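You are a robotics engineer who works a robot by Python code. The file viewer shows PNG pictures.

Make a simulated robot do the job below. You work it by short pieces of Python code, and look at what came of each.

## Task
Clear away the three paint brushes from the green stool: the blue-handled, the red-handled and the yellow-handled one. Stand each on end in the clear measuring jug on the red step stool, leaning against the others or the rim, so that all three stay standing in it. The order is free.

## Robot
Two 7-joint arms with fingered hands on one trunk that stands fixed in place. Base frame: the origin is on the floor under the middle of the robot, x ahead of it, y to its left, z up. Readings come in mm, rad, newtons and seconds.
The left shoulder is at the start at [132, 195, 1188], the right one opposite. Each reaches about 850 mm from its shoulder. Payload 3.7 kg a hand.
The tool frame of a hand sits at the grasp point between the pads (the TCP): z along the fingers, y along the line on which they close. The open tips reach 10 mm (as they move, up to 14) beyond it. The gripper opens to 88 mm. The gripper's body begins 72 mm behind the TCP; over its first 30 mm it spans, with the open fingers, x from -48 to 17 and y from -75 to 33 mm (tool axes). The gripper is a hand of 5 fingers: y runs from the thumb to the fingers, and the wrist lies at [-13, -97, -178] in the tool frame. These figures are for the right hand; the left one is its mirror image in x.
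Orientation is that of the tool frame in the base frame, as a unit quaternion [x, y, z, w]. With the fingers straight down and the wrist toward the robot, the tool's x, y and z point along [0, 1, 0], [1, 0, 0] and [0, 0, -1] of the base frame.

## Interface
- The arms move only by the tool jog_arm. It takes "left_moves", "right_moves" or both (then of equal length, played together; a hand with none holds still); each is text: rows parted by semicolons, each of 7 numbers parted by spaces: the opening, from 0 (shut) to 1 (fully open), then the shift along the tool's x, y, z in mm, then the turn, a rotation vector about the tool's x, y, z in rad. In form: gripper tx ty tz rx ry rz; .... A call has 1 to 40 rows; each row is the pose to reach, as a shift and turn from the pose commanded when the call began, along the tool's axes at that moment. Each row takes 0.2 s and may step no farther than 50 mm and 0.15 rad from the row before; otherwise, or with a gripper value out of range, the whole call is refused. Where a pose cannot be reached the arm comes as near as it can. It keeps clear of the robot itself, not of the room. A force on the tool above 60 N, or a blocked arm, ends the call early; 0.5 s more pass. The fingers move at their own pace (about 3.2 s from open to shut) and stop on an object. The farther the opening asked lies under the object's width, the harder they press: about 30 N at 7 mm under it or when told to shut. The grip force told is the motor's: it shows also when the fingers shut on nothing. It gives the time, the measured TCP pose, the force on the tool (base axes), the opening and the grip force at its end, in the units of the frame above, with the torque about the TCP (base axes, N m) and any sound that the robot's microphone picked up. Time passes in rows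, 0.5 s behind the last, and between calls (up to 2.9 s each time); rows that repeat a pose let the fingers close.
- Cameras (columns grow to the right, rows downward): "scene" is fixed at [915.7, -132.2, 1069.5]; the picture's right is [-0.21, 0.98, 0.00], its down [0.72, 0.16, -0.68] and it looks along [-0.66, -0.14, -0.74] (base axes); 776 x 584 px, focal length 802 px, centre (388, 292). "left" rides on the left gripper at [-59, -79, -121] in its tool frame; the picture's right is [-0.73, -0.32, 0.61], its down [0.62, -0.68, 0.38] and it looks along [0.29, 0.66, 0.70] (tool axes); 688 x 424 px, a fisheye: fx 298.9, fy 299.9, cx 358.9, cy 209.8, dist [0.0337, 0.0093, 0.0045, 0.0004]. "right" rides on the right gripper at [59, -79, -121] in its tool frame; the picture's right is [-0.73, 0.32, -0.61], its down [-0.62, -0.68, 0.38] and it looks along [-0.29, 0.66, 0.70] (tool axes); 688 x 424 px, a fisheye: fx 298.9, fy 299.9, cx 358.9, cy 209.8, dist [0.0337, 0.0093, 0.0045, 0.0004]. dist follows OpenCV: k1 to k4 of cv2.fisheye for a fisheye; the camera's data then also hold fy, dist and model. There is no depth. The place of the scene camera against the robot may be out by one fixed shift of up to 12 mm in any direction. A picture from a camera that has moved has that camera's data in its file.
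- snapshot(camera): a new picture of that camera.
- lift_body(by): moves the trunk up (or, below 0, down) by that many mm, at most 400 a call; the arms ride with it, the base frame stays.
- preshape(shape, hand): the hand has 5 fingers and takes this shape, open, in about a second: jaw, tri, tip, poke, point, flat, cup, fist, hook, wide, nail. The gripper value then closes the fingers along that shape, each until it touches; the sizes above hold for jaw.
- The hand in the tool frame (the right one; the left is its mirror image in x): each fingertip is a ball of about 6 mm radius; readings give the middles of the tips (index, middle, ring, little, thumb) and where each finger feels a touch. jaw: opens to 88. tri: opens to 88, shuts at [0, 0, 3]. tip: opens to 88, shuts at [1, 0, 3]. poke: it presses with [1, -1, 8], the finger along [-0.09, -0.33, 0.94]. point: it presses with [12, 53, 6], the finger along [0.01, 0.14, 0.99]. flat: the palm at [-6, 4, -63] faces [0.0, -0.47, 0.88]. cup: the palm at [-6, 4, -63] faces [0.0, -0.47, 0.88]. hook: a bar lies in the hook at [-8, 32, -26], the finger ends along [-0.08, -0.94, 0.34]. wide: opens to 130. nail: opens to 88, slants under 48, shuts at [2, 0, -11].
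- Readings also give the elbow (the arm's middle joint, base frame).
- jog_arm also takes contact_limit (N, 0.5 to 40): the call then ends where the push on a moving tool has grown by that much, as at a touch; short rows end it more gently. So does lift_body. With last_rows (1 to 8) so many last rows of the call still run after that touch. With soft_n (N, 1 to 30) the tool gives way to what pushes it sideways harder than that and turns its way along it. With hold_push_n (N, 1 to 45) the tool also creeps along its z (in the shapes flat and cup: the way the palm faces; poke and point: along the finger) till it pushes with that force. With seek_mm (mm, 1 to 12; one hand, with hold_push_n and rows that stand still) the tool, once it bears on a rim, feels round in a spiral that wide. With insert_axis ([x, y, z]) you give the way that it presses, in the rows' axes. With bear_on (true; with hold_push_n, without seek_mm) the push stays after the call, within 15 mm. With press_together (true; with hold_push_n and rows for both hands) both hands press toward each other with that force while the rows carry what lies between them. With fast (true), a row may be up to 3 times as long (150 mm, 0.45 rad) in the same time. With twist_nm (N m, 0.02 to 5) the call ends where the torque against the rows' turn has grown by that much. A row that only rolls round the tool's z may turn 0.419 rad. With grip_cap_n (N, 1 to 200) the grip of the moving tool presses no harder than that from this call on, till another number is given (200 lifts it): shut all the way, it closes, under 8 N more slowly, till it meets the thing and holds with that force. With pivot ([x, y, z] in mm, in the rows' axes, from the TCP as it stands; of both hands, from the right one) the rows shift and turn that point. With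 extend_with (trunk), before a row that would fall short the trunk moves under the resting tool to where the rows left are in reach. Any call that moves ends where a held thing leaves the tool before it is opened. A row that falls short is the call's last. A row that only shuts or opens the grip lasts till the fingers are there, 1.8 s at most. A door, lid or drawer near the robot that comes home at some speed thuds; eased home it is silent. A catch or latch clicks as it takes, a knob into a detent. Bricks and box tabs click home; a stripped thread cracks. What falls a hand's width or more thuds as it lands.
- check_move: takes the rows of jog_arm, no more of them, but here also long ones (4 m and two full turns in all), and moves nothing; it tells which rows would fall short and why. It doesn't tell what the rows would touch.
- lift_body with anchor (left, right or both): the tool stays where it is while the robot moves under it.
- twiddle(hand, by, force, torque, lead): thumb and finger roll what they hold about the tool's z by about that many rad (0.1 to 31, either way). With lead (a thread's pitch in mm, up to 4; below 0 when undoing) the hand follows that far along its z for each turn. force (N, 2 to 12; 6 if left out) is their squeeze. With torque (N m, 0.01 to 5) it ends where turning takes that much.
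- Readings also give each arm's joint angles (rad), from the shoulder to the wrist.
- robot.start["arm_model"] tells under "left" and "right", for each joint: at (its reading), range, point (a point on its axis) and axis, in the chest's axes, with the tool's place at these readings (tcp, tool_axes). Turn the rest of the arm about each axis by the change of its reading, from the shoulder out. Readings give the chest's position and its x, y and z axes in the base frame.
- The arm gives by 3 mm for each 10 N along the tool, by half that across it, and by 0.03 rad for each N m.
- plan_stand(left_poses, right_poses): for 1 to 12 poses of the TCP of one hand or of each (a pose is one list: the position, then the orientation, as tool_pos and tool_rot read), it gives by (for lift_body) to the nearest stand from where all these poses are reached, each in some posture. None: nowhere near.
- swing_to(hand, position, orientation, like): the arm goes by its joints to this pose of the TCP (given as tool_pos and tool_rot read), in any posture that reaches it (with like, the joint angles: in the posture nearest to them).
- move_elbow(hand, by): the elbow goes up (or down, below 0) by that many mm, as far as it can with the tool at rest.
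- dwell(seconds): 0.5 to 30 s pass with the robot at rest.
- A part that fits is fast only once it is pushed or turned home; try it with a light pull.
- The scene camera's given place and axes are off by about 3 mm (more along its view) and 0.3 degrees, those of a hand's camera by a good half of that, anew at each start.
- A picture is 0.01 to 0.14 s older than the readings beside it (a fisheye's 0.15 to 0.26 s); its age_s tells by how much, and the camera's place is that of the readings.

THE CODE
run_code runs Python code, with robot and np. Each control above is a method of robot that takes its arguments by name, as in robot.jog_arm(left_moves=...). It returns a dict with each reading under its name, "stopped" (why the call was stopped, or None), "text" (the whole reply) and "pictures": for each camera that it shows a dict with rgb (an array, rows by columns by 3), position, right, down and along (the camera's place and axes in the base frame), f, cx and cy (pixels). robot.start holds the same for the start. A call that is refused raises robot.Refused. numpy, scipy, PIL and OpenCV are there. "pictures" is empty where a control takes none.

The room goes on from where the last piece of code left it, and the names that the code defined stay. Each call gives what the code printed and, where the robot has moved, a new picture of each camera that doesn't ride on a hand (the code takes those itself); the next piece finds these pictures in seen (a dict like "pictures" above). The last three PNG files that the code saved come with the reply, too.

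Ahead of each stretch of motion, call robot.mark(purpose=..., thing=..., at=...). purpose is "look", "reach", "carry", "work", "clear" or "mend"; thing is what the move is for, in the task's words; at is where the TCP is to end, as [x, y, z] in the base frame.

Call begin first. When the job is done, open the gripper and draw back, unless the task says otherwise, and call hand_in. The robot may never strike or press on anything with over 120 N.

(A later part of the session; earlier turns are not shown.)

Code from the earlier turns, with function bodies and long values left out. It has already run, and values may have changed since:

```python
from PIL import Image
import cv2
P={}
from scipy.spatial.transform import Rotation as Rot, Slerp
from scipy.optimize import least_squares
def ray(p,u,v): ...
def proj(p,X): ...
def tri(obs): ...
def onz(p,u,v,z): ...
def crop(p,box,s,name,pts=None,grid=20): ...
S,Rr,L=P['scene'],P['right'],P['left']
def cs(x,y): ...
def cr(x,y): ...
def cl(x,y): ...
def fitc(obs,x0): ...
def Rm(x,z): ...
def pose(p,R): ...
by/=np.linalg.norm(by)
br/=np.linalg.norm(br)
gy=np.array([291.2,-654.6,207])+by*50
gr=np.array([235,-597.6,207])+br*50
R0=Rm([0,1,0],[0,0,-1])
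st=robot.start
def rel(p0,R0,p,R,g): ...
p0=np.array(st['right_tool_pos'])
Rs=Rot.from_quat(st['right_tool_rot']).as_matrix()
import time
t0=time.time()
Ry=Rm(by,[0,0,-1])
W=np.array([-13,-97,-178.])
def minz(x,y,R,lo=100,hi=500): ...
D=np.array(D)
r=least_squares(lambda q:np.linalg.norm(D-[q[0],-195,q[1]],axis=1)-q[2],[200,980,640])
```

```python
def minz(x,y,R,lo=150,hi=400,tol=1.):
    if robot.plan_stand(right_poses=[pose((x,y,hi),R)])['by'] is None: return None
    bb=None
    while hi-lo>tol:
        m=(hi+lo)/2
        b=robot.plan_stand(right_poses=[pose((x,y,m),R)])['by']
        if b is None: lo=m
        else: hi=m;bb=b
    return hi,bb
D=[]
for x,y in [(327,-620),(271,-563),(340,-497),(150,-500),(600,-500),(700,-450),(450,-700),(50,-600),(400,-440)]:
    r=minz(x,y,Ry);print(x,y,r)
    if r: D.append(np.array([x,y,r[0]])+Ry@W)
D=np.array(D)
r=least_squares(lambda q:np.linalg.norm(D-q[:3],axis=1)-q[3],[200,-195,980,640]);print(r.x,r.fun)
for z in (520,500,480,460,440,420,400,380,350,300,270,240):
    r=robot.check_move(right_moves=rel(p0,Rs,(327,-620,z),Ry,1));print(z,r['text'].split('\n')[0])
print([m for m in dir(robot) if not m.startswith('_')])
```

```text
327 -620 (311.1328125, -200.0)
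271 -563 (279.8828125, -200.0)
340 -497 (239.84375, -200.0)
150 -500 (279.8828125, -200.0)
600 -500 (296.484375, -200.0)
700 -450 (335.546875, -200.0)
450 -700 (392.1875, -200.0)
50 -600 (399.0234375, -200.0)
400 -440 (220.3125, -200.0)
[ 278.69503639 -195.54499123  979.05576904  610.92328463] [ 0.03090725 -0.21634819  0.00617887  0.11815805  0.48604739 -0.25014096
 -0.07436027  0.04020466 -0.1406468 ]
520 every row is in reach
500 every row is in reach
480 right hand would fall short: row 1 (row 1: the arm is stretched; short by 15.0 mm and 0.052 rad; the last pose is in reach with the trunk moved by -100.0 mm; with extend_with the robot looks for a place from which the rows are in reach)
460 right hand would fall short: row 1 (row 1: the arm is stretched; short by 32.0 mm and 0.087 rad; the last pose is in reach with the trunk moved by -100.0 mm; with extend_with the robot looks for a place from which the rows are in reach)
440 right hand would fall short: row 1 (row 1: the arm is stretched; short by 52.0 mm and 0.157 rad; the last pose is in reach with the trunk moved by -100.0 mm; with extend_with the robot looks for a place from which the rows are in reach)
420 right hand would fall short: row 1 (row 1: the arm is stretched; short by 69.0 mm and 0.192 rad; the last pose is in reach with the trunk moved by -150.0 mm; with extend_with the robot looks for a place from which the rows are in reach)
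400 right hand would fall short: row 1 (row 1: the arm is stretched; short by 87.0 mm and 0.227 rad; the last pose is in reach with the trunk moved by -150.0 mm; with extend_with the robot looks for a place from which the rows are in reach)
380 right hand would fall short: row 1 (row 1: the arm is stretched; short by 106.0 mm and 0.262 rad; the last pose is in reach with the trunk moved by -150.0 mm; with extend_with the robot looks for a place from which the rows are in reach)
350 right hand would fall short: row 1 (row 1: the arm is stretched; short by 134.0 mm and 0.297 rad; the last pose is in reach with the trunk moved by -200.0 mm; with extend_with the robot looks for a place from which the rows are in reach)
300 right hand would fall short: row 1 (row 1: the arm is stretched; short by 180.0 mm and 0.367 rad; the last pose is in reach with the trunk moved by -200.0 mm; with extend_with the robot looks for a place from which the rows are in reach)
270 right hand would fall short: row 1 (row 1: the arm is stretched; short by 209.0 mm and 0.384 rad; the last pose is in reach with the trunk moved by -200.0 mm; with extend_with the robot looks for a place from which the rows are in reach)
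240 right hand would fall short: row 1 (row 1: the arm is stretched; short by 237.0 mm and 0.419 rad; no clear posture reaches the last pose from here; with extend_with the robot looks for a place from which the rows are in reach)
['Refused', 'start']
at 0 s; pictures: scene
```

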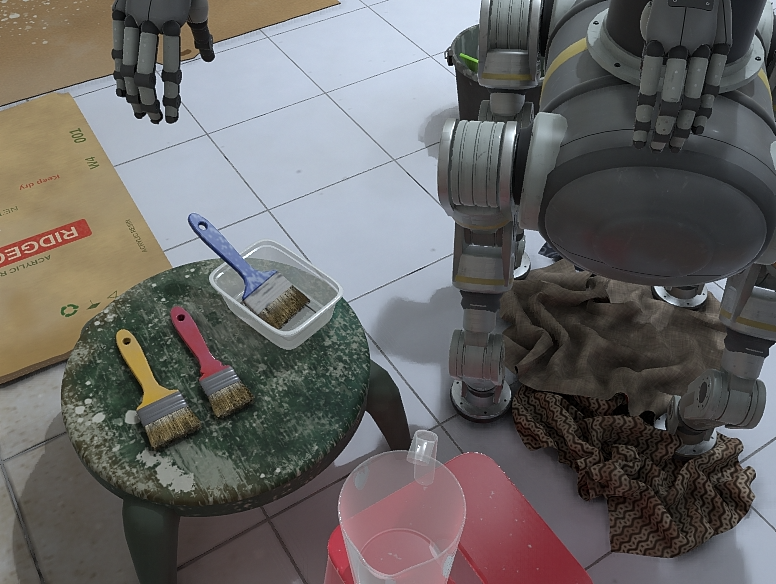

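```python
AM=st['arm_model']
def fk(q,hand='right',chest=None):
    m=AM[hand];R=np.eye(3);t=np.zeros(3);pts=[]
    for i in range(7):
        p=np.array(m['point'][i]);a=np.array(m['axis'][i]);a=a/np.linalg.norm(a)
        pts.append(R@p+t)
        Ri=Rot.from_rotvec(a*(q[i]-m['at'][i])).as_matrix()
        t=R@(p-Ri@p)+t;R=R@Ri
    tcp=R@np.array(m['tcp'])+t;Rt=R@np.array(m['tool_axes']).T;pts=np.array(pts)
    if chest is not None:
        cp,cR=chest;return cR@tcp+cp,cR@Rt,pts@cR.T+cp
    return tcp,Rt,pts
def chest_of(r): return np.array(r['chest position']),np.array(r['chest axes']).T
print(fk(st['right_joint angles'],chest=chest_of(st)))
for e in (0.035,0.1,0.15,0.2,0.25,0.3,0.4,0.5,0.7):
    q=np.zeros(7);q[3]=e;t,R,pp=fk(q);print(e,np.linalg.norm(pp[5]-pp[1]),R.T@(pp[5]-t))
for u,v in [(380,385),(440,345),(500,326),(555,318)]:
    print([onz(L,u,v,z).round() for z in (600,550,500,450)])
for u,v in [(640,166),(660,225),(680,285),(625,130),(620,105),(620,85)]:
    o,d=ray(S,u,v);print((u,v),[(o+d*(y-o[1])/d[1]).round() for y in (0,)],[(o+d*(x-o[0])/d[0]).round() for x in (200,250,280)])
crop(P['scene'],(420,0,776,330),3,'a.png')
```

```text
(array([ 338.28327504, -454.04887156,  661.41030786]), array([[-1.02614774e-03,  9.99958322e-01,  2.78427733e-04],
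       [ 9.99997752e-01,  9.42796599e-04, -2.10056020e-03],
       [-2.11709842e-03,  2.76447761e-04, -9.99957059e-01]]), array([[ 132.42      , -125.3       , 1187.972     ],
       [ 132.42      , -195.3       , 1187.972     ],
       [  84.94486261, -272.23373659, 1145.60444986],
       [  -3.13171397, -455.0220629 , 1027.27736425],
       [  68.39034064, -474.43700673,  956.1457902 ],
       [ 241.31313395, -466.34446044,  839.28367328],
       [ 274.47021881, -466.46160299,  795.32954619]]))
0.035 640.8842236462511 [ -12.57130393  -96.93103556 -177.88558992]
0.1 642.133532581659 [ -12.57130393  -96.93103556 -177.88558992]
0.15 642.6338224504298 [ -12.57130393  -96.93103556 -177.88558992]
0.2 642.733122508569 [ -12.57130393  -96.93103556 -177.88558992]
0.25 642.4313704021891 [ -12.57130393  -96.93103556 -177.88558992]
0.3 641.7287556122752 [ -12.57130393  -96.93103556 -177.88558992]
0.4 639.1229542575384 [ -12.57130393  -96.93103556 -177.88558992]
0.5 634.9222630007521 [ -12.57130393  -96.93103556 -177.88558992]
0.7 621.7823976757322 [ -12.57130393  -96.93103556 -177.88558992]
[array([251.,  16., 600.]), array([260.,  48., 550.]), array([270.,  80., 500.]), array([279., 112., 450.])]
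[array([255., -38., 600.]), array([266., -20., 550.]), array([277.,  -2., 500.]), array([287.,  16., 450.])]
[array([245., -77., 600.]), array([253., -70., 550.]), array([261., -63., 500.]), array([269., -55., 450.])]
[array([ 230., -107.,  600.]), array([ 234., -107.,  550.]), array([ 238., -108.,  500.]), array([ 242., -108.,  450.])]
(640, 166) [array([104.,   0., 459.])] [array([200., -16., 531.]), array([250., -24., 569.]), array([280., -29., 591.])]
(660, 225) [array([310.,   0., 548.])] [array([200.,  24., 454.]), array([250.,  13., 497.]), array([280.,   6., 523.])]
(680, 285) [array([445.,   0., 607.])] [array([200.,  69., 365.]), array([250.,  55., 414.]), array([280.,  46., 444.])]
(625, 130) [array([-114.,    0.,  356.])] [array([200., -40., 574.]), array([250., -47., 608.]), array([280., -51., 629.])]
(620, 105) [array([-255.,    0.,  306.])] [array([200., -51., 602.]), array([250., -57., 635.]), array([280., -60., 655.])]
(620, 85) [array([-327.,    0.,  298.])] [array([200., -56., 625.]), array([250., -61., 656.]), array([280., -65., 675.])]
at 0 s; pictures: a.png
```

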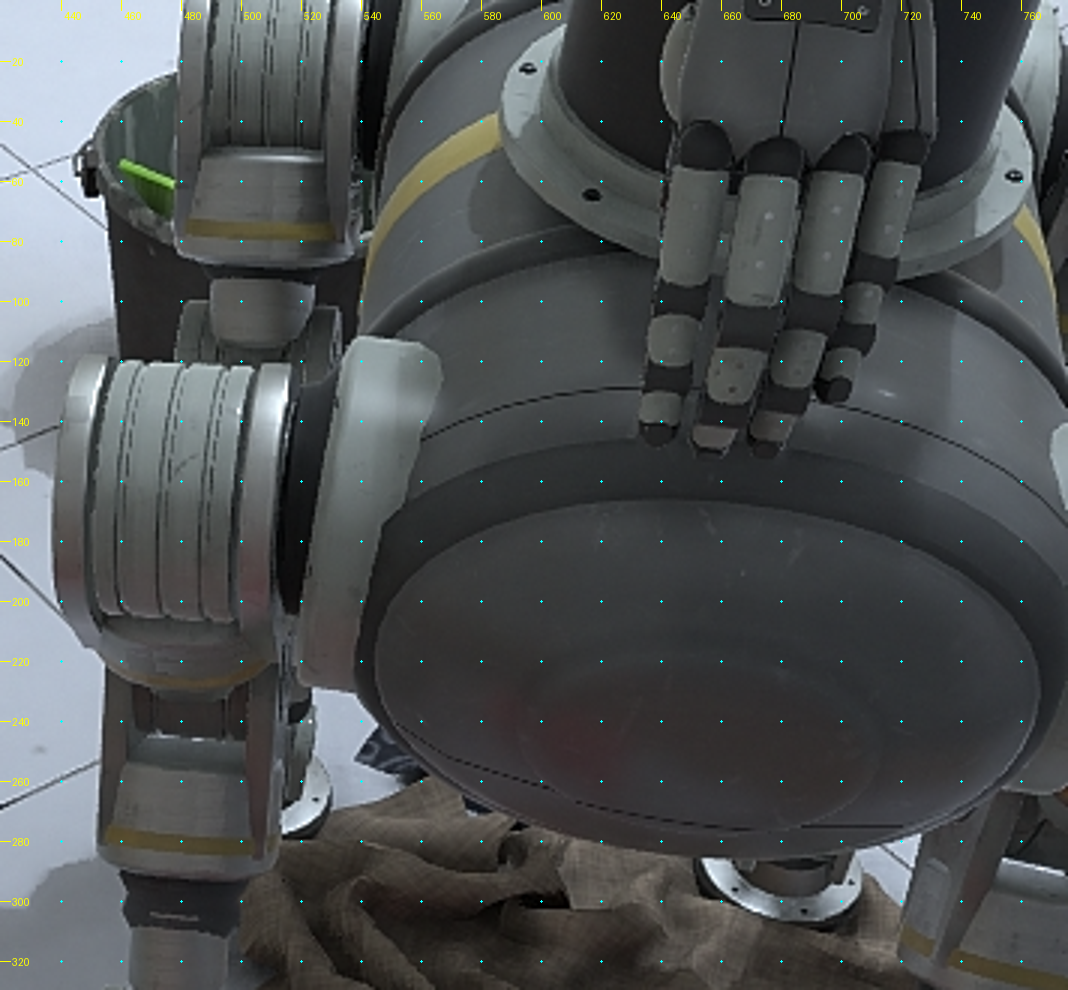

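```python
def cs(x,y): return (S,90+x/4-.5,190+y/4-.5)
def cr(x,y): return (Rr,90+x/5-.5,230+y/5-.5)
fa=np.array([227,-493.3,236.3]);fb=np.array([161.8,-464.9,231.7]);n=(fa-fb);n[2]=0;n/=np.linalg.norm(n);fm=(fa+fb)/2
for nm,px in [('hole',(452,142)),('end',(405,97)),('neck',(635,330)),('brend',(820,497))]:
    o,d=ray(*cs(*px));print(nm,(o+d*((fm-o)@n)/(d@n)).round(1))
print(tri([cs(668,490),cr(474,740)]),tri([cs(808,380),cr(302,852)]))
for u,v in [(285,58),(310,200),(350,330),(372,402),(70,20)]: print(onz(Rr,u,v,0).round())
for u,v in [(370,110),(300,330),(265,420)]: print(onz(L,u,v,0).round())
print('floor check',tri([(S,261.5,505.5),(Rr,190,233)]))
```

```text
hole [ 155.7 -568.   296.4]
end [ 147.4 -586.9  306.8]
neck [ 187.3 -495.4  248.8]
brend [ 220.  -420.2  214. ]
(array([ 238. , -470. ,  225.6]), [1.0, 1.0]) (array([ 174.7, -439.4,  222.4]), [1.6, 1.6])
[1404.  -81.    0.]
[ 883. -542.    0.]
[ 580. -865.    0.]
[  404. -1040.    -0.]
[785. 548.   0.]
[1394.  -42.    0.]
[683. 657.   0.]
[415. 990.   0.]
floor check (array([ 485. , -356.5,  180.4]), [26.6, 26.6])
at 0 s; pictures: none, as the robot has not moved
```

```python
from scipy.interpolate import PchipInterpolator
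from scipy.spatial.transform import RotationSpline
last=st
def cur(h='right'): return np.array(last[h+'_tool_pos'],float),Rot.from_quat(last[h+'_tool_rot']).as_matrix()
G={'right':1.,'left':1.}
def path(wps,h='right',n=None,v=38,w=0.11,start=None):
    p0,R0=start or cur(h)
    ps=np.array([p0]+[a[0] for a in wps],float);Rs_=Rot.from_matrix(np.array([R0]+[a[1] for a in wps]));gs=[G[h]]+[a[2] for a in wps]
    c=[0]
    for i in range(len(wps)):
        c.append(c[-1]+max(np.linalg.norm(ps[i+1]-ps[i])/v,(Rs_[i].inv()*Rs_[i+1]).magnitude()/w,0.05))
    fp=PchipInterpolator(c,ps);fr=Slerp(c,Rs_)
    if n is None: n=int(np.ceil(c[-1]))+2
    wt=np.ones(n)
    if n>=4: wt[[0,-1]]=.4;wt[[1,-2]]=.8
    s=np.clip(np.cumsum(wt)/wt.sum()*c[-1],0,c[-1])
    return [(fp(x),fr(x).as_matrix(),float(np.interp(x,c,gs))) for x in s]
def rows(pl,h='right',start=None):
    p0,R0=start or cur(h)
    return '; '.join(rel(p0,R0,p,R,g) for p,R,g in pl)
def show(r,h='right'):
    print('t',r['time'],'stopped',r['stopped'])
    for k in ['tool_pos','tool_rot','wrist_force','ft_torque','gripper_width','grip_force','fingertips','joint angles','elbow']: print(' ',k,r[h+'_'+k])
    for k in r:
        if not k.startswith(('left_','right_')) and k not in('text','pictures','time','stopped') or 'touch' in k: print(' ',k,r[k])
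def go(pl,start=None,**kw):
    global last
    r=robot.jog_arm(right_moves=rows(pl,start=start),**kw);last=r;G['right']=pl[-1][2];show(r);return r
bh=np.array([0.397,0.918,0]);up=np.array([0,0,1.])
def Rtilt(b,deg):
    a=np.radians(deg);return Rm(b,-up*np.cos(a)-b*np.sin(a))
Rb=Rtilt(bh,10)
gb=np.array([159,-560,287.])
pre=gb-Rb[:,2]*120+[0,0,208]
plr=path([(pre,Rb,0.6)]);n=len(plr)
pll=path([((410,190,700),cur('left')[1],1)],'left',n=n)
print(pre,n,robot.check_move(right_moves=rows(plr),left_moves=rows(pll,'left'))['text'])
```

```text
[ 167.27255765 -540.87101279  613.17633705] 8 every row is in reach
left fingertips at the last pose, as now bent (base frame): [[459.0, 185.0, 698.0], [460.0, 199.0, 697.0], [460.0, 213.0, 700.0], [458.0, 226.0, 716.0], [360.0, 190.0, 699.0]]
right fingertips at the last pose, as now bent (base frame): [[215.0, -556.0, 610.0], [210.0, -570.0, 611.0], [205.0, -582.0, 617.0], [199.0, -590.0, 635.0], [122.0, -521.0, 612.0]]
at 0 s; pictures: scene
```

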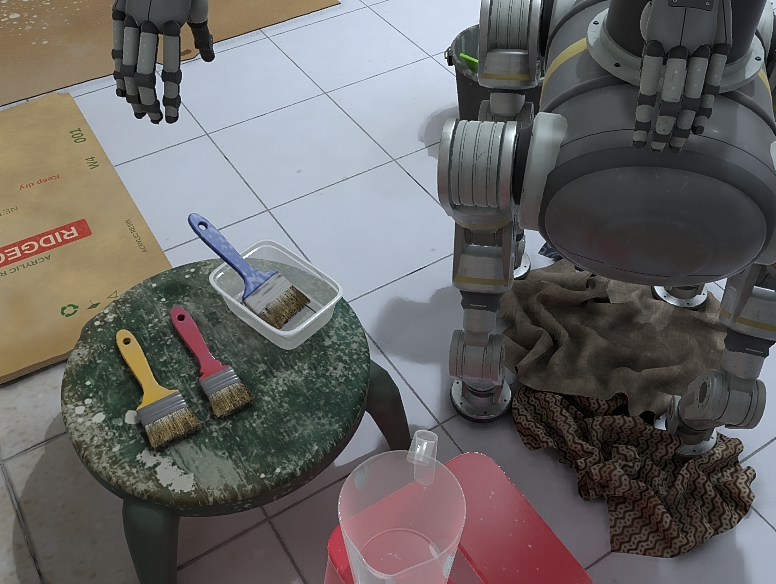

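```python
pll=path([((410,190,720),Rot.from_euler('z',-30,degrees=True).as_matrix()@cur('left')[1],1)],'left',n=n)
robot.mark(purpose='reach',thing='blue-handled paint brush',at=[float(v) for v in gb])
last=robot.jog_arm(right_moves=rows(plr),left_moves=rows(pll,'left'));G['right']=.6
show(last)
if not last['stopped']:
    P1=robot.snapshot(camera='right')['pictures']['right']
    last=robot.lift_body(by=-208);print(last['text'])
def snap(c,name=None,s=2):
    p=robot.snapshot(camera=c)['pictures'][c]
    if name: Image.fromarray(p['rgb']).resize((p['rgb'].shape[1]*s,p['rgb'].shape[0]*s),Image.LANCZOS).save(name)
    return p
R2=snap('right','r.png');L2=snap('left','l.png')
```

```text
t 2.2 stopped None
  tool_pos [168.0, -540.7, 613.6]
  tool_rot [0.832, 0.549, -0.072, 0.048]
  wrist_force [-0.5, 0.0, 0.4]
  ft_torque [-0.03, 0.01, -0.02]
  gripper_width 48.3
  grip_force 0.2
  fingertips [[5.7, 30.6, 3.1], [-9.0, 31.4, 2.8], [-22.8, 32.3, 0.2], [-35.7, 33.8, -9.6], [-0.1, -29.4, 2.7]]
  joint angles [-0.707, 0.468, 0.438, 1.578, 0.525, -0.218, 0.136]
  elbow [-98.2, -356.2, 1004.1]
  left joints allow a turn about the tool's z of [4.538, -2.793]
  right joints allow a turn about the tool's z of [4.887, -4.887]
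  trunk travel left (down, up) [-208.0, 207.0]
  chest position [113.5, -0.2, 1193.1]
  chest axes [[0.9608, 0.0, -0.2774], [0.0, 1.0, 0.0], [0.2774, 0.0, 0.9608]]
time: 5.3
left_tool_pos: [410.1, 190.4, 512.6]
left_tool_rot: [0.867, 0.499, -0.002, -0.002]
left_wrist_force: [0.1, 0.1, -1.0]
left_ft_torque: [-0.03, 0.02, -0.02]
left_gripper_width: 87.4
left_grip_force: 0.0
left_shape: jaw
left_fingertips: [[-4.7, 49.3, 2.1], [8.5, 49.8, 2.8], [23.3, 49.7, -0.1], [36.7, 48.4, -15.7], [0.4, -50.2, 0.3]]
left_joint angles: [0.042, 0.915, -0.291, 2.4, -0.026, -0.654, 0.487]
left_elbow: [135.9, 453.0, 817.7]
right_tool_pos: [168.3, -541.8, 404.2]
right_tool_rot: [0.832, 0.549, -0.072, 0.048]
right_wrist_force: [0.0, 0.2, 0.2]
right_ft_torque: [0.01, 0.0, 0.03]
right_gripper_width: 52.7
right_grip_force: 0.1
right_shape: jaw
right_fingertips: [[4.6, 31.8, 4.1], [-8.8, 32.1, 3.1], [-22.8, 32.3, 0.2], [-35.7, 33.8, -9.6], [1.0, -33.2, 2.3]]
right_joint angles: [-0.333, 0.489, 0.354, 1.431, 0.49, 0.201, 0.298]
right_elbow: [14.2, -362.6, 855.7]
trunk travel left (down, up): [0.0, 415.0]
chest position: [270.1, 0.1, 986.1]
chest axes: [[0.599, 0.0, -0.8008], [0.0, 1.0, 0.0], [0.8008, 0.0, 0.599]]
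at 5 s; pictures: scene, r.png, l.png
```

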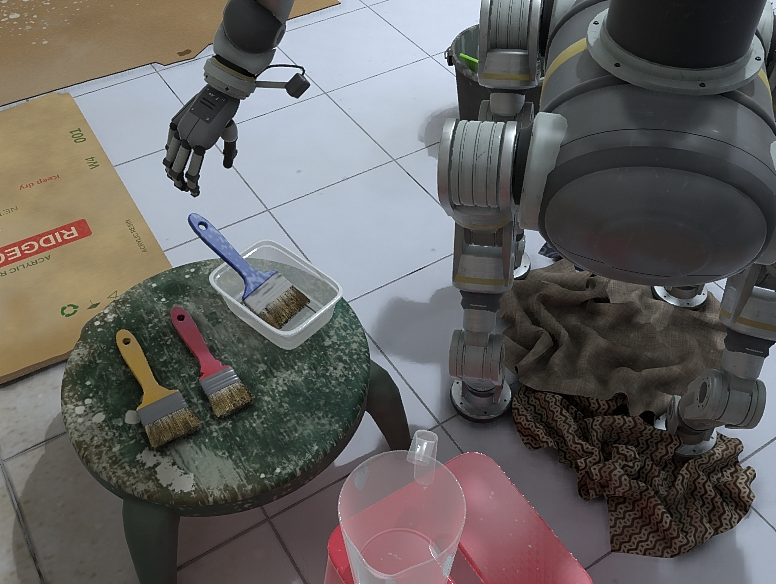

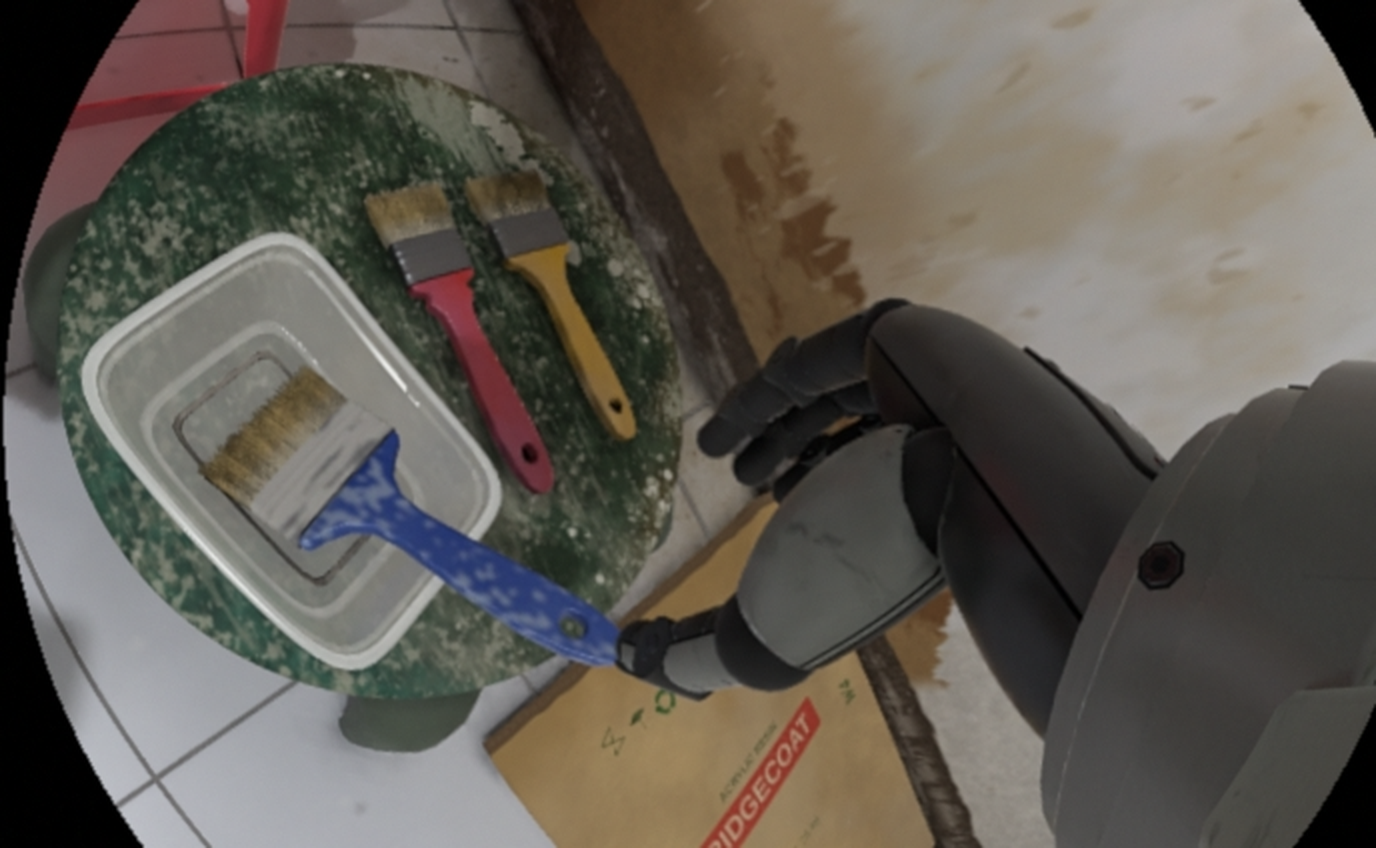

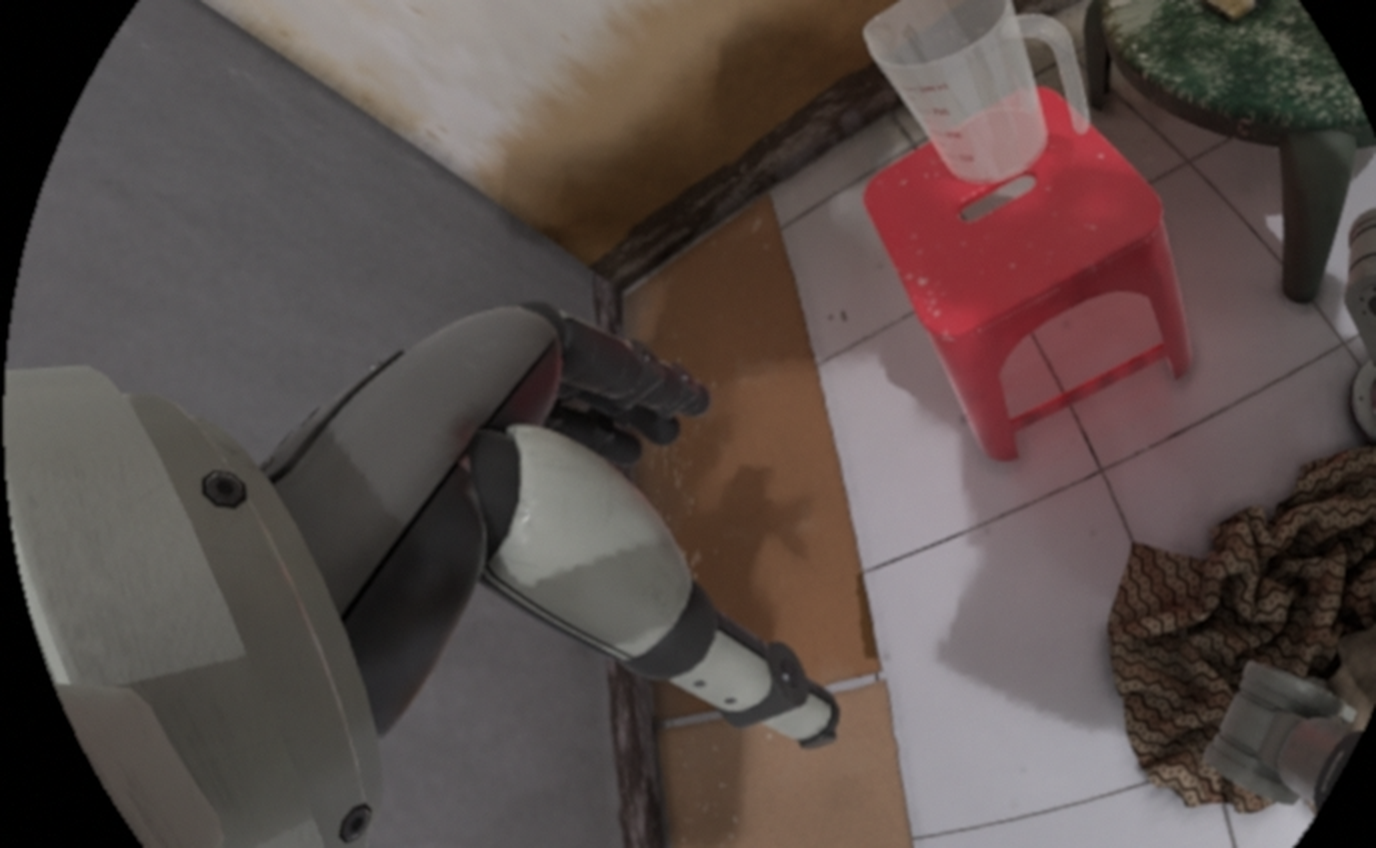

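```python
crop(R2,(170,70,350,260),6,'a.png');crop(R2,(80,160,330,350),5,'b.png')
c=proj(P1,(260,-520,210));print(c,P1['age_s'])
box1=(int(c[0])-110,int(c[1])-100,int(c[0])+110,int(c[1])+100);print(box1)
crop(P1,box1,5,'c.png')
```

```text
[174.77937485 238.92869806] 0.175
(64, 138, 284, 338)
at 5 s; pictures: a.png, b.png, c.png
```

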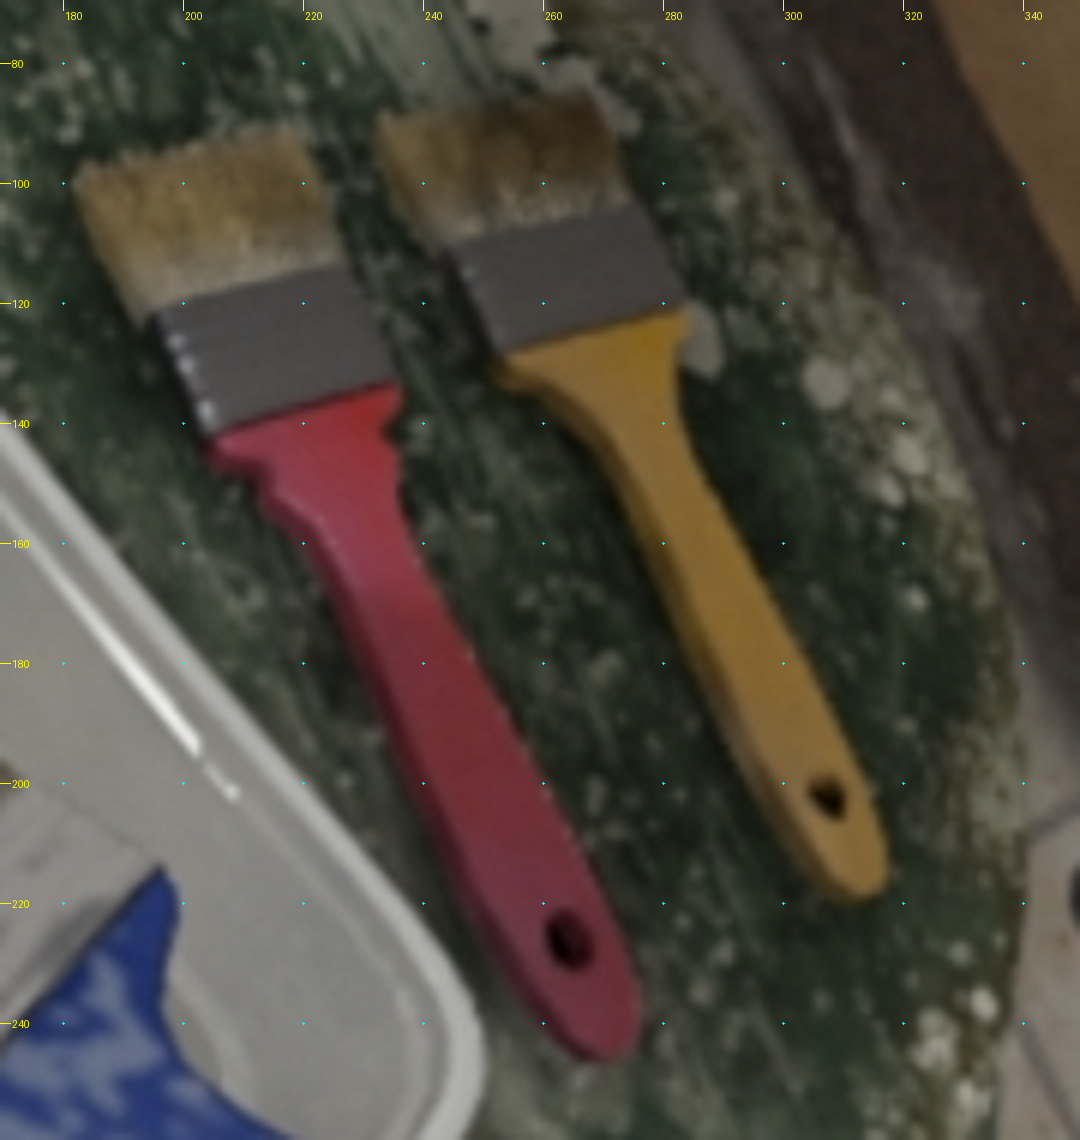

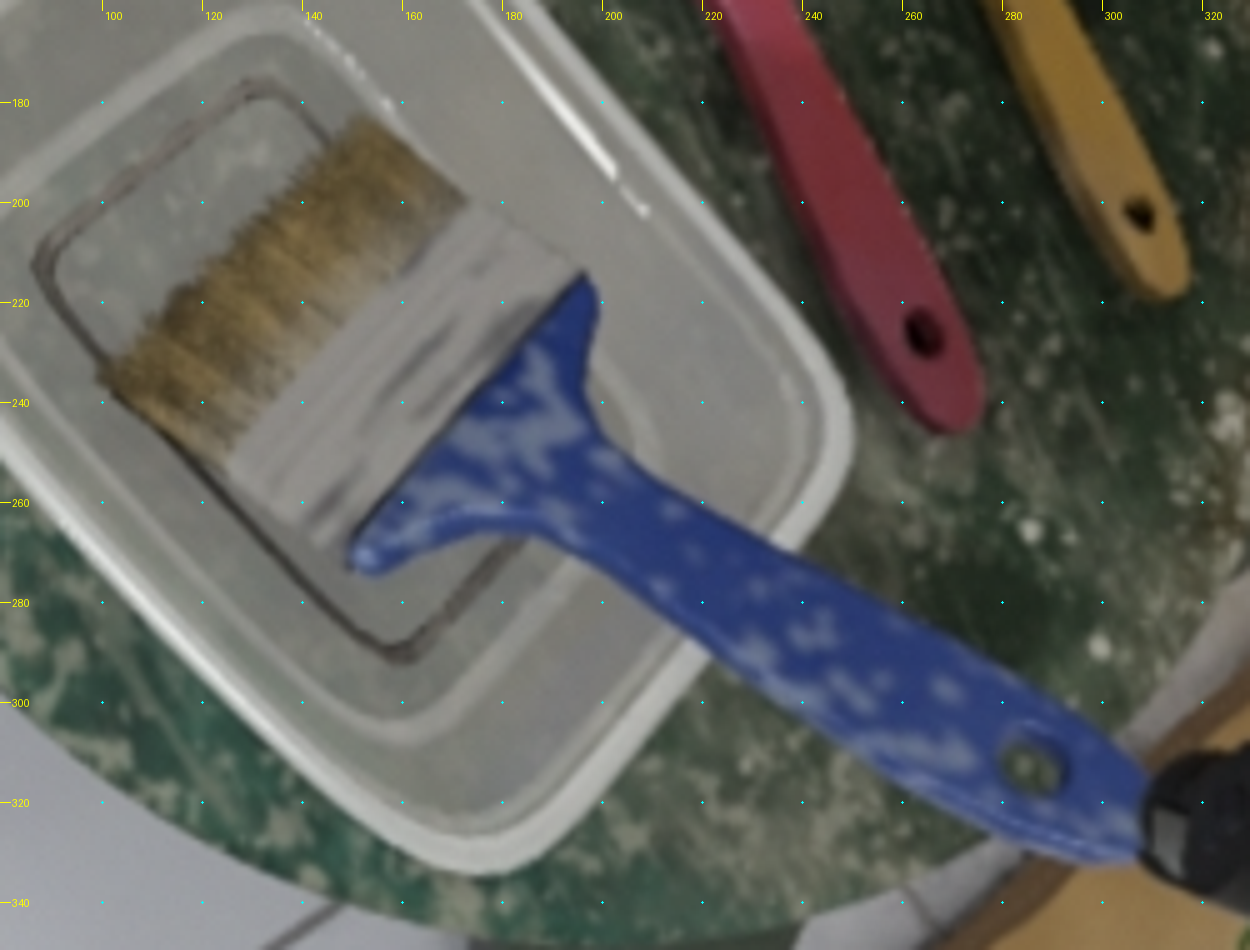

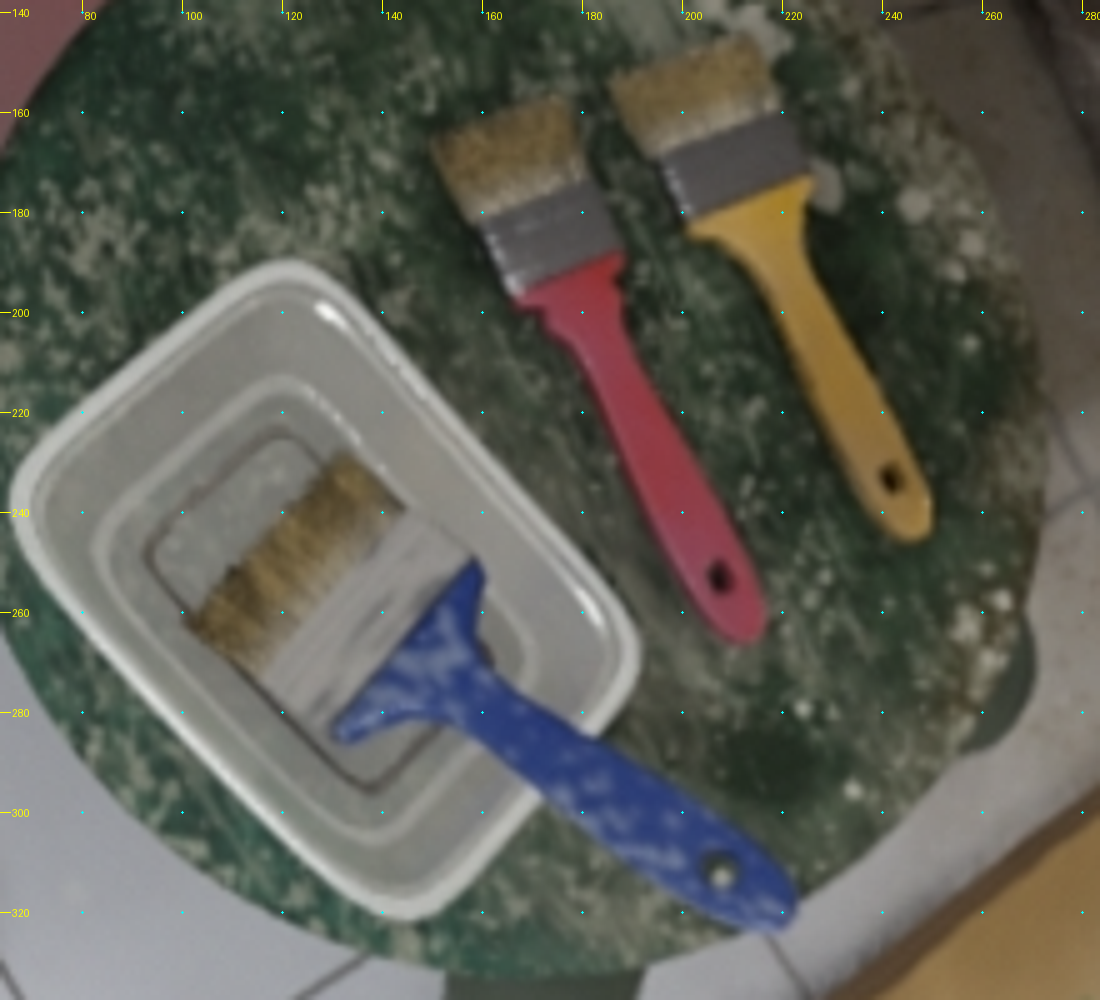

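```python
V={'S':S,'R0':Rr,'R1':P1,'R2':R2,'L':L}
camof={'S':'S','R0':'R','R1':'R','R2':'R','L':'L'}
def mk(v,x0,y0,s): return lambda x,y:(v,x0+x/s-.5,y0+y/s-.5)
s_=mk('S',90,190,4);r0=mk('R0',90,230,5);l_=mk('L',568,60,5);r2a=mk('R2',170,70,6);r2b=mk('R2',80,160,5);r1=mk('R1',64,138,5)
O={
'yhole':[s_(147,604),r0(949,779),r1(892,479),r2a(826,796)],
'rhole':[s_(363,510),r0(759,846),r1(720,578),r2a(567,938)],
'bhole':[s_(452,142),r1(719,869),r2b(1032,762)],
'yend':[s_(127,557),r0(964,842),r1(917,541),r2a(872,897)],
'rend':[s_(343,465),r0(776,911),r1(747,643),r2a(618,1058)],
'bend':[s_(402,95),r1(790,922)],
'yfer_a':[s_(187,880),r0(930,475),l_(495,236),r1(812,173),r2a(686,308)],
'yfer_b':[s_(353,801),r0(802,508),l_(517,356),r1(690,225),r2a(500,358)],
'yfer_c':[s_(219,943),r0(917,405),r1(785,107),r2a(638,200)],
'yfer_d':[s_(388,867),r0(783,431),r1(660,155),r2a(450,249)],
'rfer_a':[s_(440,760),r0(728,524),l_(534,408),r1(622,250),r2a(398,381)],
'rfer_b':[s_(562,704),r0(614,551),l_(548,516),r1(516,297),r2a(212,440)],
'rfer_c':[s_(473,823),r0(712,452),r1(590,181),r2a(347,263)],
'rfer_d':[s_(598,766),r0(595,475),r1(481,222),r2a(158,314)],
'ybr_a':[s_(250,1035),r0(900,322),l_(352,233),r1(757,33),r2a(595,90)],
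'ybr_b':[s_(444,945),r0(750,346),l_(368,366),r1(610,82),r2a(375,122)],
'rbr_a':[s_(505,910),r0(702,360),l_(380,403),r1(568,95),r2a(305,128)],
'rbr_b':[s_(655,830),r0(565,380),l_(395,528),r1(430,145),r2a(73,178)],
'spot1':[s_(36,913),r0(1032,505),l_(521,168),r1(914,204),r2a(827,382)],
'spot3':[s_(256,380),r1(803,708),r2b(1030,529)],
'spot4':[s_(293,439),r1(694,712)][:0] or [s_(256,380),r1(803,708)][:0],
'bfer_a':[s_(612,436),r0(524,808),r1(475,556),r2b(583,270)],
'bfer_b':[s_(750,326),r0(354,932),r1(330,730),r2b(347,555)],
'bbr_a':[r0(424,660),r1(345,450),r2b(365,112)],
'bbr_b':[s_(880,440),r0(246,782),r1(183,617),r2b(97,375)],
}
O.pop('spot4');O.pop('spot3')
def rect(p,z,x0=100,y0=-740,n=460):
    X,Y=np.meshgrid(np.arange(n)+x0,np.arange(n)+y0);uv=proj(p,np.stack([X,Y,np.full(X.shape,z)],-1)).astype(np.float32)
    return cv2.remap(p['rgb'],uv[...,0],uv[...,1],cv2.INTER_CUBIC)
RI={k:rect(v,200) for k,v in V.items()}
Image.fromarray(np.vstack([np.hstack([RI['S'],RI['R0']]),np.hstack([RI['R1'],RI['R2']])])).resize((1380,1380),Image.BICUBIC).save('a.png')
for k,o in O.items(): print(k,*tri([(V[a],u,v) for a,u,v in o]))
```

```text
yhole [ 311.7 -637.5  209.6] [3.3, 0.6, 1.5, 1.8]
rhole [ 255.6 -581.3  209.5] [3.3, 1.1, 1.4, 2.3]
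bhole [ 153.1 -573.2  295.4] [4.1, 2.0, 2.3]
yend [ 292.5 -654.1  208.8] [3.5, 1.3, 0.6, 2.3]
rend [ 236.4 -597.4  208.6] [3.7, 1.4, 0.5, 2.3]
bend [ 141.4 -594.   302. ] [2.5, 2.5]
yfer_a [ 415.3 -574.3  211.6] [2.8, 1.6, 1.1, 1.0, 1.5]
yfer_b [ 375.3 -534.8  209.5] [2.1, 0.8, 1.5, 1.3, 1.8]
yfer_c [ 436.4 -554.4  212.5] [3.0, 1.6, 1.4, 1.3]
yfer_d [ 396.7 -515.   208.9] [3.0, 0.6, 1.6, 2.0]
rfer_a [ 354.4 -513.5  212.8] [3.8, 0.9, 1.5, 1.0, 2.0]
rfer_b [ 323.1 -482.6  209.9] [3.1, 0.8, 0.7, 2.1, 2.1]
rfer_c [ 375.1 -494.1  211. ] [3.5, 1.3, 1.0, 2.9]
rfer_d [ 343.8 -462.6  208.9] [3.1, 1.7, 1.5, 2.5]
ybr_a [ 463.  -534.   209.7] [4.3, 1.8, 1.4, 1.4, 2.6]
ybr_b [ 418.5 -487.7  205.9] [3.0, 0.8, 0.5, 1.7, 3.3]
rbr_a [ 403.2 -473.8  209.2] [4.5, 1.3, 0.9, 2.1, 3.2]
rbr_b [ 364.2 -435.3  207.6] [2.3, 1.4, 1.2, 1.7, 2.3]
spot1 [ 430.6 -623.5  199.8] [3.6, 1.1, 1.8, 0.4, 2.0]
bfer_a [ 228.9 -493.5  239.8] [2.8, 1.4, 0.9, 1.8]
bfer_b [ 165.4 -465.1  236.9] [4.0, 2.3, 1.3, 2.6]
bbr_a [ 252.5 -445.7  215.1] [1.7, 1.1, 0.8]
bbr_b [ 185.8 -413.2  209.2] [4.5, 2.7, 2.0, 2.4]
at 5 s; pictures: a.png
```

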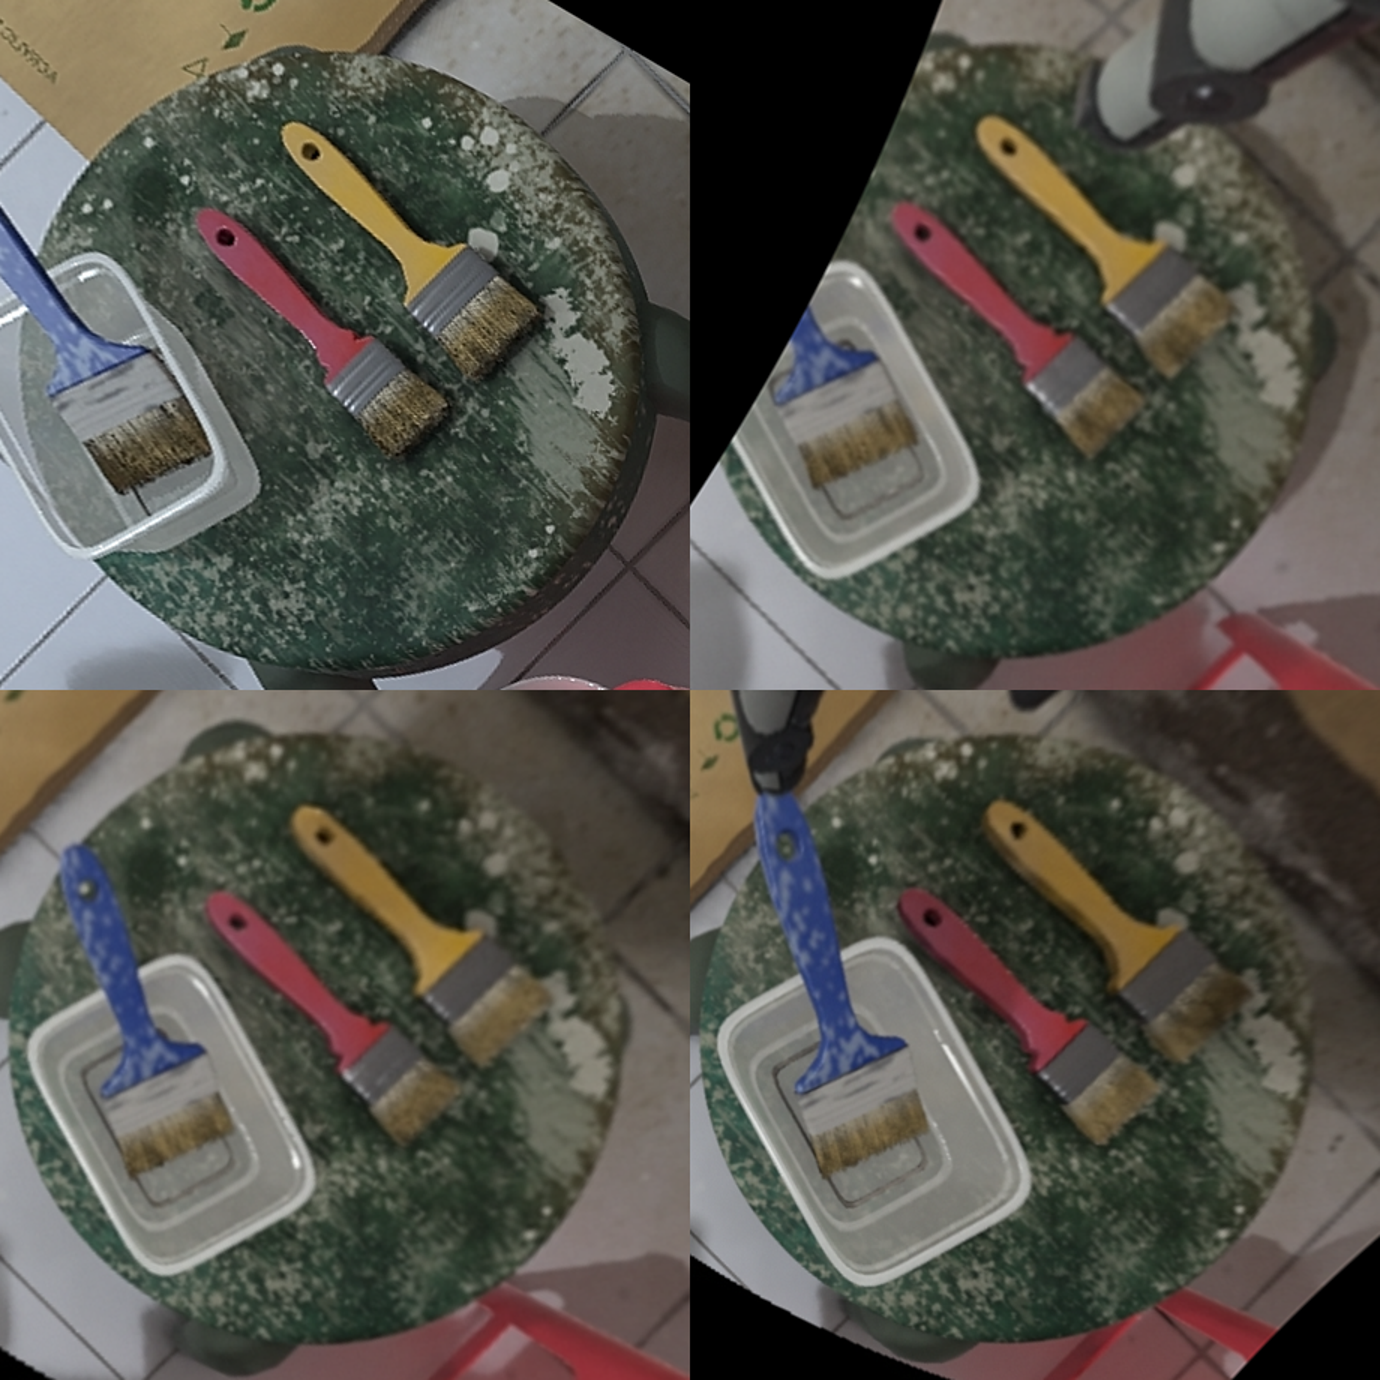

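```python
def gray(a):
    g=cv2.cvtColor(a,cv2.COLOR_RGB2GRAY).astype(np.float32);return cv2.GaussianBlur(g,(0,0),1.3)-cv2.GaussianBlur(g,(0,0),8)
GI={k:gray(v) for k,v in RI.items()}
cand=[(250,80),(310,85),(430,130),(480,160),(390,130),(160,140),(210,150),(320,270),(340,500),(270,570),(220,590),(330,610),(400,530),(450,580),(530,530),(580,380),(520,440),(470,470),(300,440),(550,200)]
for i,(a,b) in enumerate(cand):
    a=int(a/1.5);b=int(b/1.5);h=14;T=GI['R2'][b-h:b+h+1,a-h:a+h+1]
    o=[('R2',*proj(R2,(100+a,-740+b,200)))]
    for k in ('S','R0','R1','L'):
        m=cv2.matchTemplate(GI[k][b-h-10:b+h+11,a-h-10:a+h+11],T,cv2.TM_CCOEFF_NORMED)
        y,x=np.unravel_index(m.argmax(),m.shape)
        if m.max()<.65 or not(0<x<20 and 0<y<20): continue
        dx=x-10+.5*(m[y,x-1]-m[y,x+1])/(m[y,x-1]-2*m[y,x]+m[y,x+1]);dy=y-10+.5*(m[y-1,x]-m[y+1,x])/(m[y-1,x]-2*m[y,x]+m[y+1,x])
        o.append((k,*proj(V[k],(100+a+dx,-740+b+dy,200))))
    if len(o)>=3:O['t%d'%i]=o
def adj(p,c):
    q=dict(p);A=np.stack([p['right'],p['down'],p['along']],1)
    q['position']=p['position']+A@c[:3];B=A@Rot.from_rotvec(c[3:]).as_matrix()
    q['right'],q['down'],q['along']=B.T;return q
def BA():
    keys=list(O);X0=np.array([tri([(V[a],u,v) for a,u,v in O[k]])[0] for k in keys]);vs=list(V)
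    sig={'S':np.r_[[7]*3,[.005]*3],'R':np.r_[[1.6]*3,[.003]*3],'L':np.r_[[1.6]*3,[.003]*3]};sv=np.r_[[.4]*3,[.001]*3]
    def unp(x):
        c={k:x[i*6:i*6+6]*sig[k] for i,k in enumerate('SRL')}
        VV={k:adj(V[k],c[camof[k]]+x[18+6*i:24+6*i]*sv) for i,k in enumerate(vs)}
        return c,VV,x[18+6*len(vs):].reshape(-1,3)
    def f(x):
        c,VV,X=unp(x);r=[x[:18+6*len(vs)]]
        for k,Xi in zip(keys,X):
            for a,u,v in O[k]: r.append((proj(VV[a],Xi)-[u,v])/(.25 if k[0]=='t' else .8))
        return np.concatenate(r)
    r=least_squares(f,np.r_[np.zeros(18+6*len(vs)),X0.ravel()],loss='soft_l1');c,VV,X=unp(r.x)
    print(c,np.sqrt(np.mean(r.fun**2)));return c,VV,dict(zip(keys,X))
CAL,VV,XX=BA()
for k,v in XX.items():print(k,v.round(1),len(O[k]))
```

```text
{'S': array([-2.69732504e+00,  8.02502811e-01,  3.57662549e+00,  3.86630464e-03,
       -2.94362897e-03, -5.96870276e-04]), 'R': array([ 2.00253247e-01,  1.24150433e+00, -1.99929237e+00,  3.27127512e-03,
        3.32428843e-03,  3.57089951e-04]), 'L': array([ 0.69137984, -0.69713697, -0.16869438, -0.00110383,  0.0009051 ,
       -0.0020497 ])} 0.4038191812183271
yhole [ 311.9 -638.9  212.4] 4
rhole [ 255.9 -582.6  212.6] 4
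bhole [ 152.9 -575.2  297.2] 3
yend [ 292.9 -655.6  211.5] 4
rend [ 236.6 -598.9  211.4] 4
bend [ 141.6 -596.4  305.2] 2
yfer_a [ 415.5 -575.5  214.5] 5
yfer_b [ 375.2 -535.9  213.2] 5
yfer_c [ 436.4 -555.4  216.1] 4
yfer_d [ 396.2 -516.2  212.4] 4
rfer_a [ 354.4 -514.6  215.7] 5
rfer_b [ 322.9 -483.8  213.3] 5
rfer_c [ 375.1 -495.3  214.7] 4
rfer_d [ 343.5 -464.   212.5] 4
ybr_a [ 463.1 -534.7  212.9] 5
ybr_b [ 418.3 -488.8  209.8] 5
rbr_a [ 403.  -474.8  212.6] 5
rbr_b [ 363.5 -436.8  211.5] 5
spot1 [ 430.8 -624.5  202.7] 5
bfer_a [ 228.8 -494.6  243. ] 4
bfer_b [ 165.6 -466.6  240.8] 4
bbr_a [ 253.3 -446.2  213.2] 3
bbr_b [ 185.6 -415.1  213.6] 4
t0 [ 265.6 -686.5  202.3] 4
t1 [ 305.6 -683.3  202.5] 4
t2 [ 385.5 -653.2  202.7] 3
t3 [ 419.5 -633.1  202.7] 5
t4 [ 359.2 -653.1  202.9] 3
t5 [ 205.6 -646.5  202. ] 3
t6 [ 239.5 -639.4  202.2] 3
t11 [ 318.4 -333.6  201.7] 5
t12 [ 364.5 -386.4  202. ] 5
t13 [ 398.3 -353.4  202. ] 5
t14 [ 451.5 -386.2  202.2] 5
t15 [ 484.8 -485.9  202.7] 5
t16 [ 444.6 -446.1  202.5] 5
t17 [ 411.4 -426.2  202.6] 5
t19 [ 465.3 -606.   202.9] 5
at 5 s; pictures: none, as the robot has not moved
```

```python
ch=chest_of(last);SH=fk(np.zeros(7),chest=ch)[2][1];print(SH)
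yf=np.mean([XX['yfer_'+k] for k in 'abcd'],0);rf=np.mean([XX['rfer_'+k] for k in 'abcd'],0)
def unit(v): return v/np.linalg.norm(v)
by=unit((yf-XX['yhole'])*[1,1,0]);br=unit((rf-XX['rhole'])*[1,1,0]);print(yf,rf,by,br,(yf-XX['yend'])@by,(rf-XX['rend'])@br)
for nm,f,b in (('y',yf,by),('r',rf,br)):
  for a in (5,10,15,20,25,30,35):
    g=f+b*6;g[2]=213.5;R=Rtilt(b,a)
    pl=path([(g+[0,0,60],R,.8),(g,R,.8)])
    print(nm,a,round(np.linalg.norm(g+R@W-SH),1),robot.check_move(right_moves=rows(pl))['text'].split('\n')[0])
bf=(XX['bfer_a']+XX['bfer_b'])/2;bt=(XX['bbr_a']+XX['bbr_b'])/2
bb=unit(bt-XX['bhole']);print(bf,bt,bb,unit(bf-XX['bhole']),np.linalg.norm(bt-XX['bend']),np.linalg.norm(bt-XX['bhole']),np.degrees(np.arcsin(bb[2])))
```

```text
[ 282.08  -194.9    970.084]
[ 405.82665159 -545.7323141   214.06062379] [ 348.95591591 -489.44236658  214.05945025] [0.70976944 0.70443406 0.        ] [0.70674739 0.70746599 0.        ] 157.5154492766056 156.8442216257953
y 5 643.6 every row is in reach
y 10 640.9 every row is in reach
y 15 639.9 every row is in reach
y 20 640.5 every row is in reach
y 25 642.7 every row is in reach
y 30 646.6 right hand would fall short: row 11 (row 11: the arm is stretched; short by 4.0 mm and 0.0 rad; no clear posture reaches the last pose from here; with extend_with the robot looks for a place from which the rows are in reach)
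y 35 651.9 right hand would fall short: row 11 (row 11: the arm is stretched; short by 10.0 mm and 0.0 rad; no clear posture reaches the last pose from here; with extend_with the robot looks for a place from which the rows are in reach)
r 5 618.6 every row is in reach
r 10 615.8 every row is in reach
r 15 614.6 every row is in reach
r 20 615.2 every row is in reach
r 25 617.5 every row is in reach
r 30 621.5 every row is in reach
r 35 627.0 every row is in reach
[ 197.18736248 -480.64490959  241.91315712] [ 219.48789625 -430.68423824  213.37376989] [ 0.37043636  0.80356866 -0.46589088] [ 0.37514396  0.80036059 -0.46764295] 204.85812114622055 179.82872989046714 -27.767893719850697
at 5 s; pictures: scene
```

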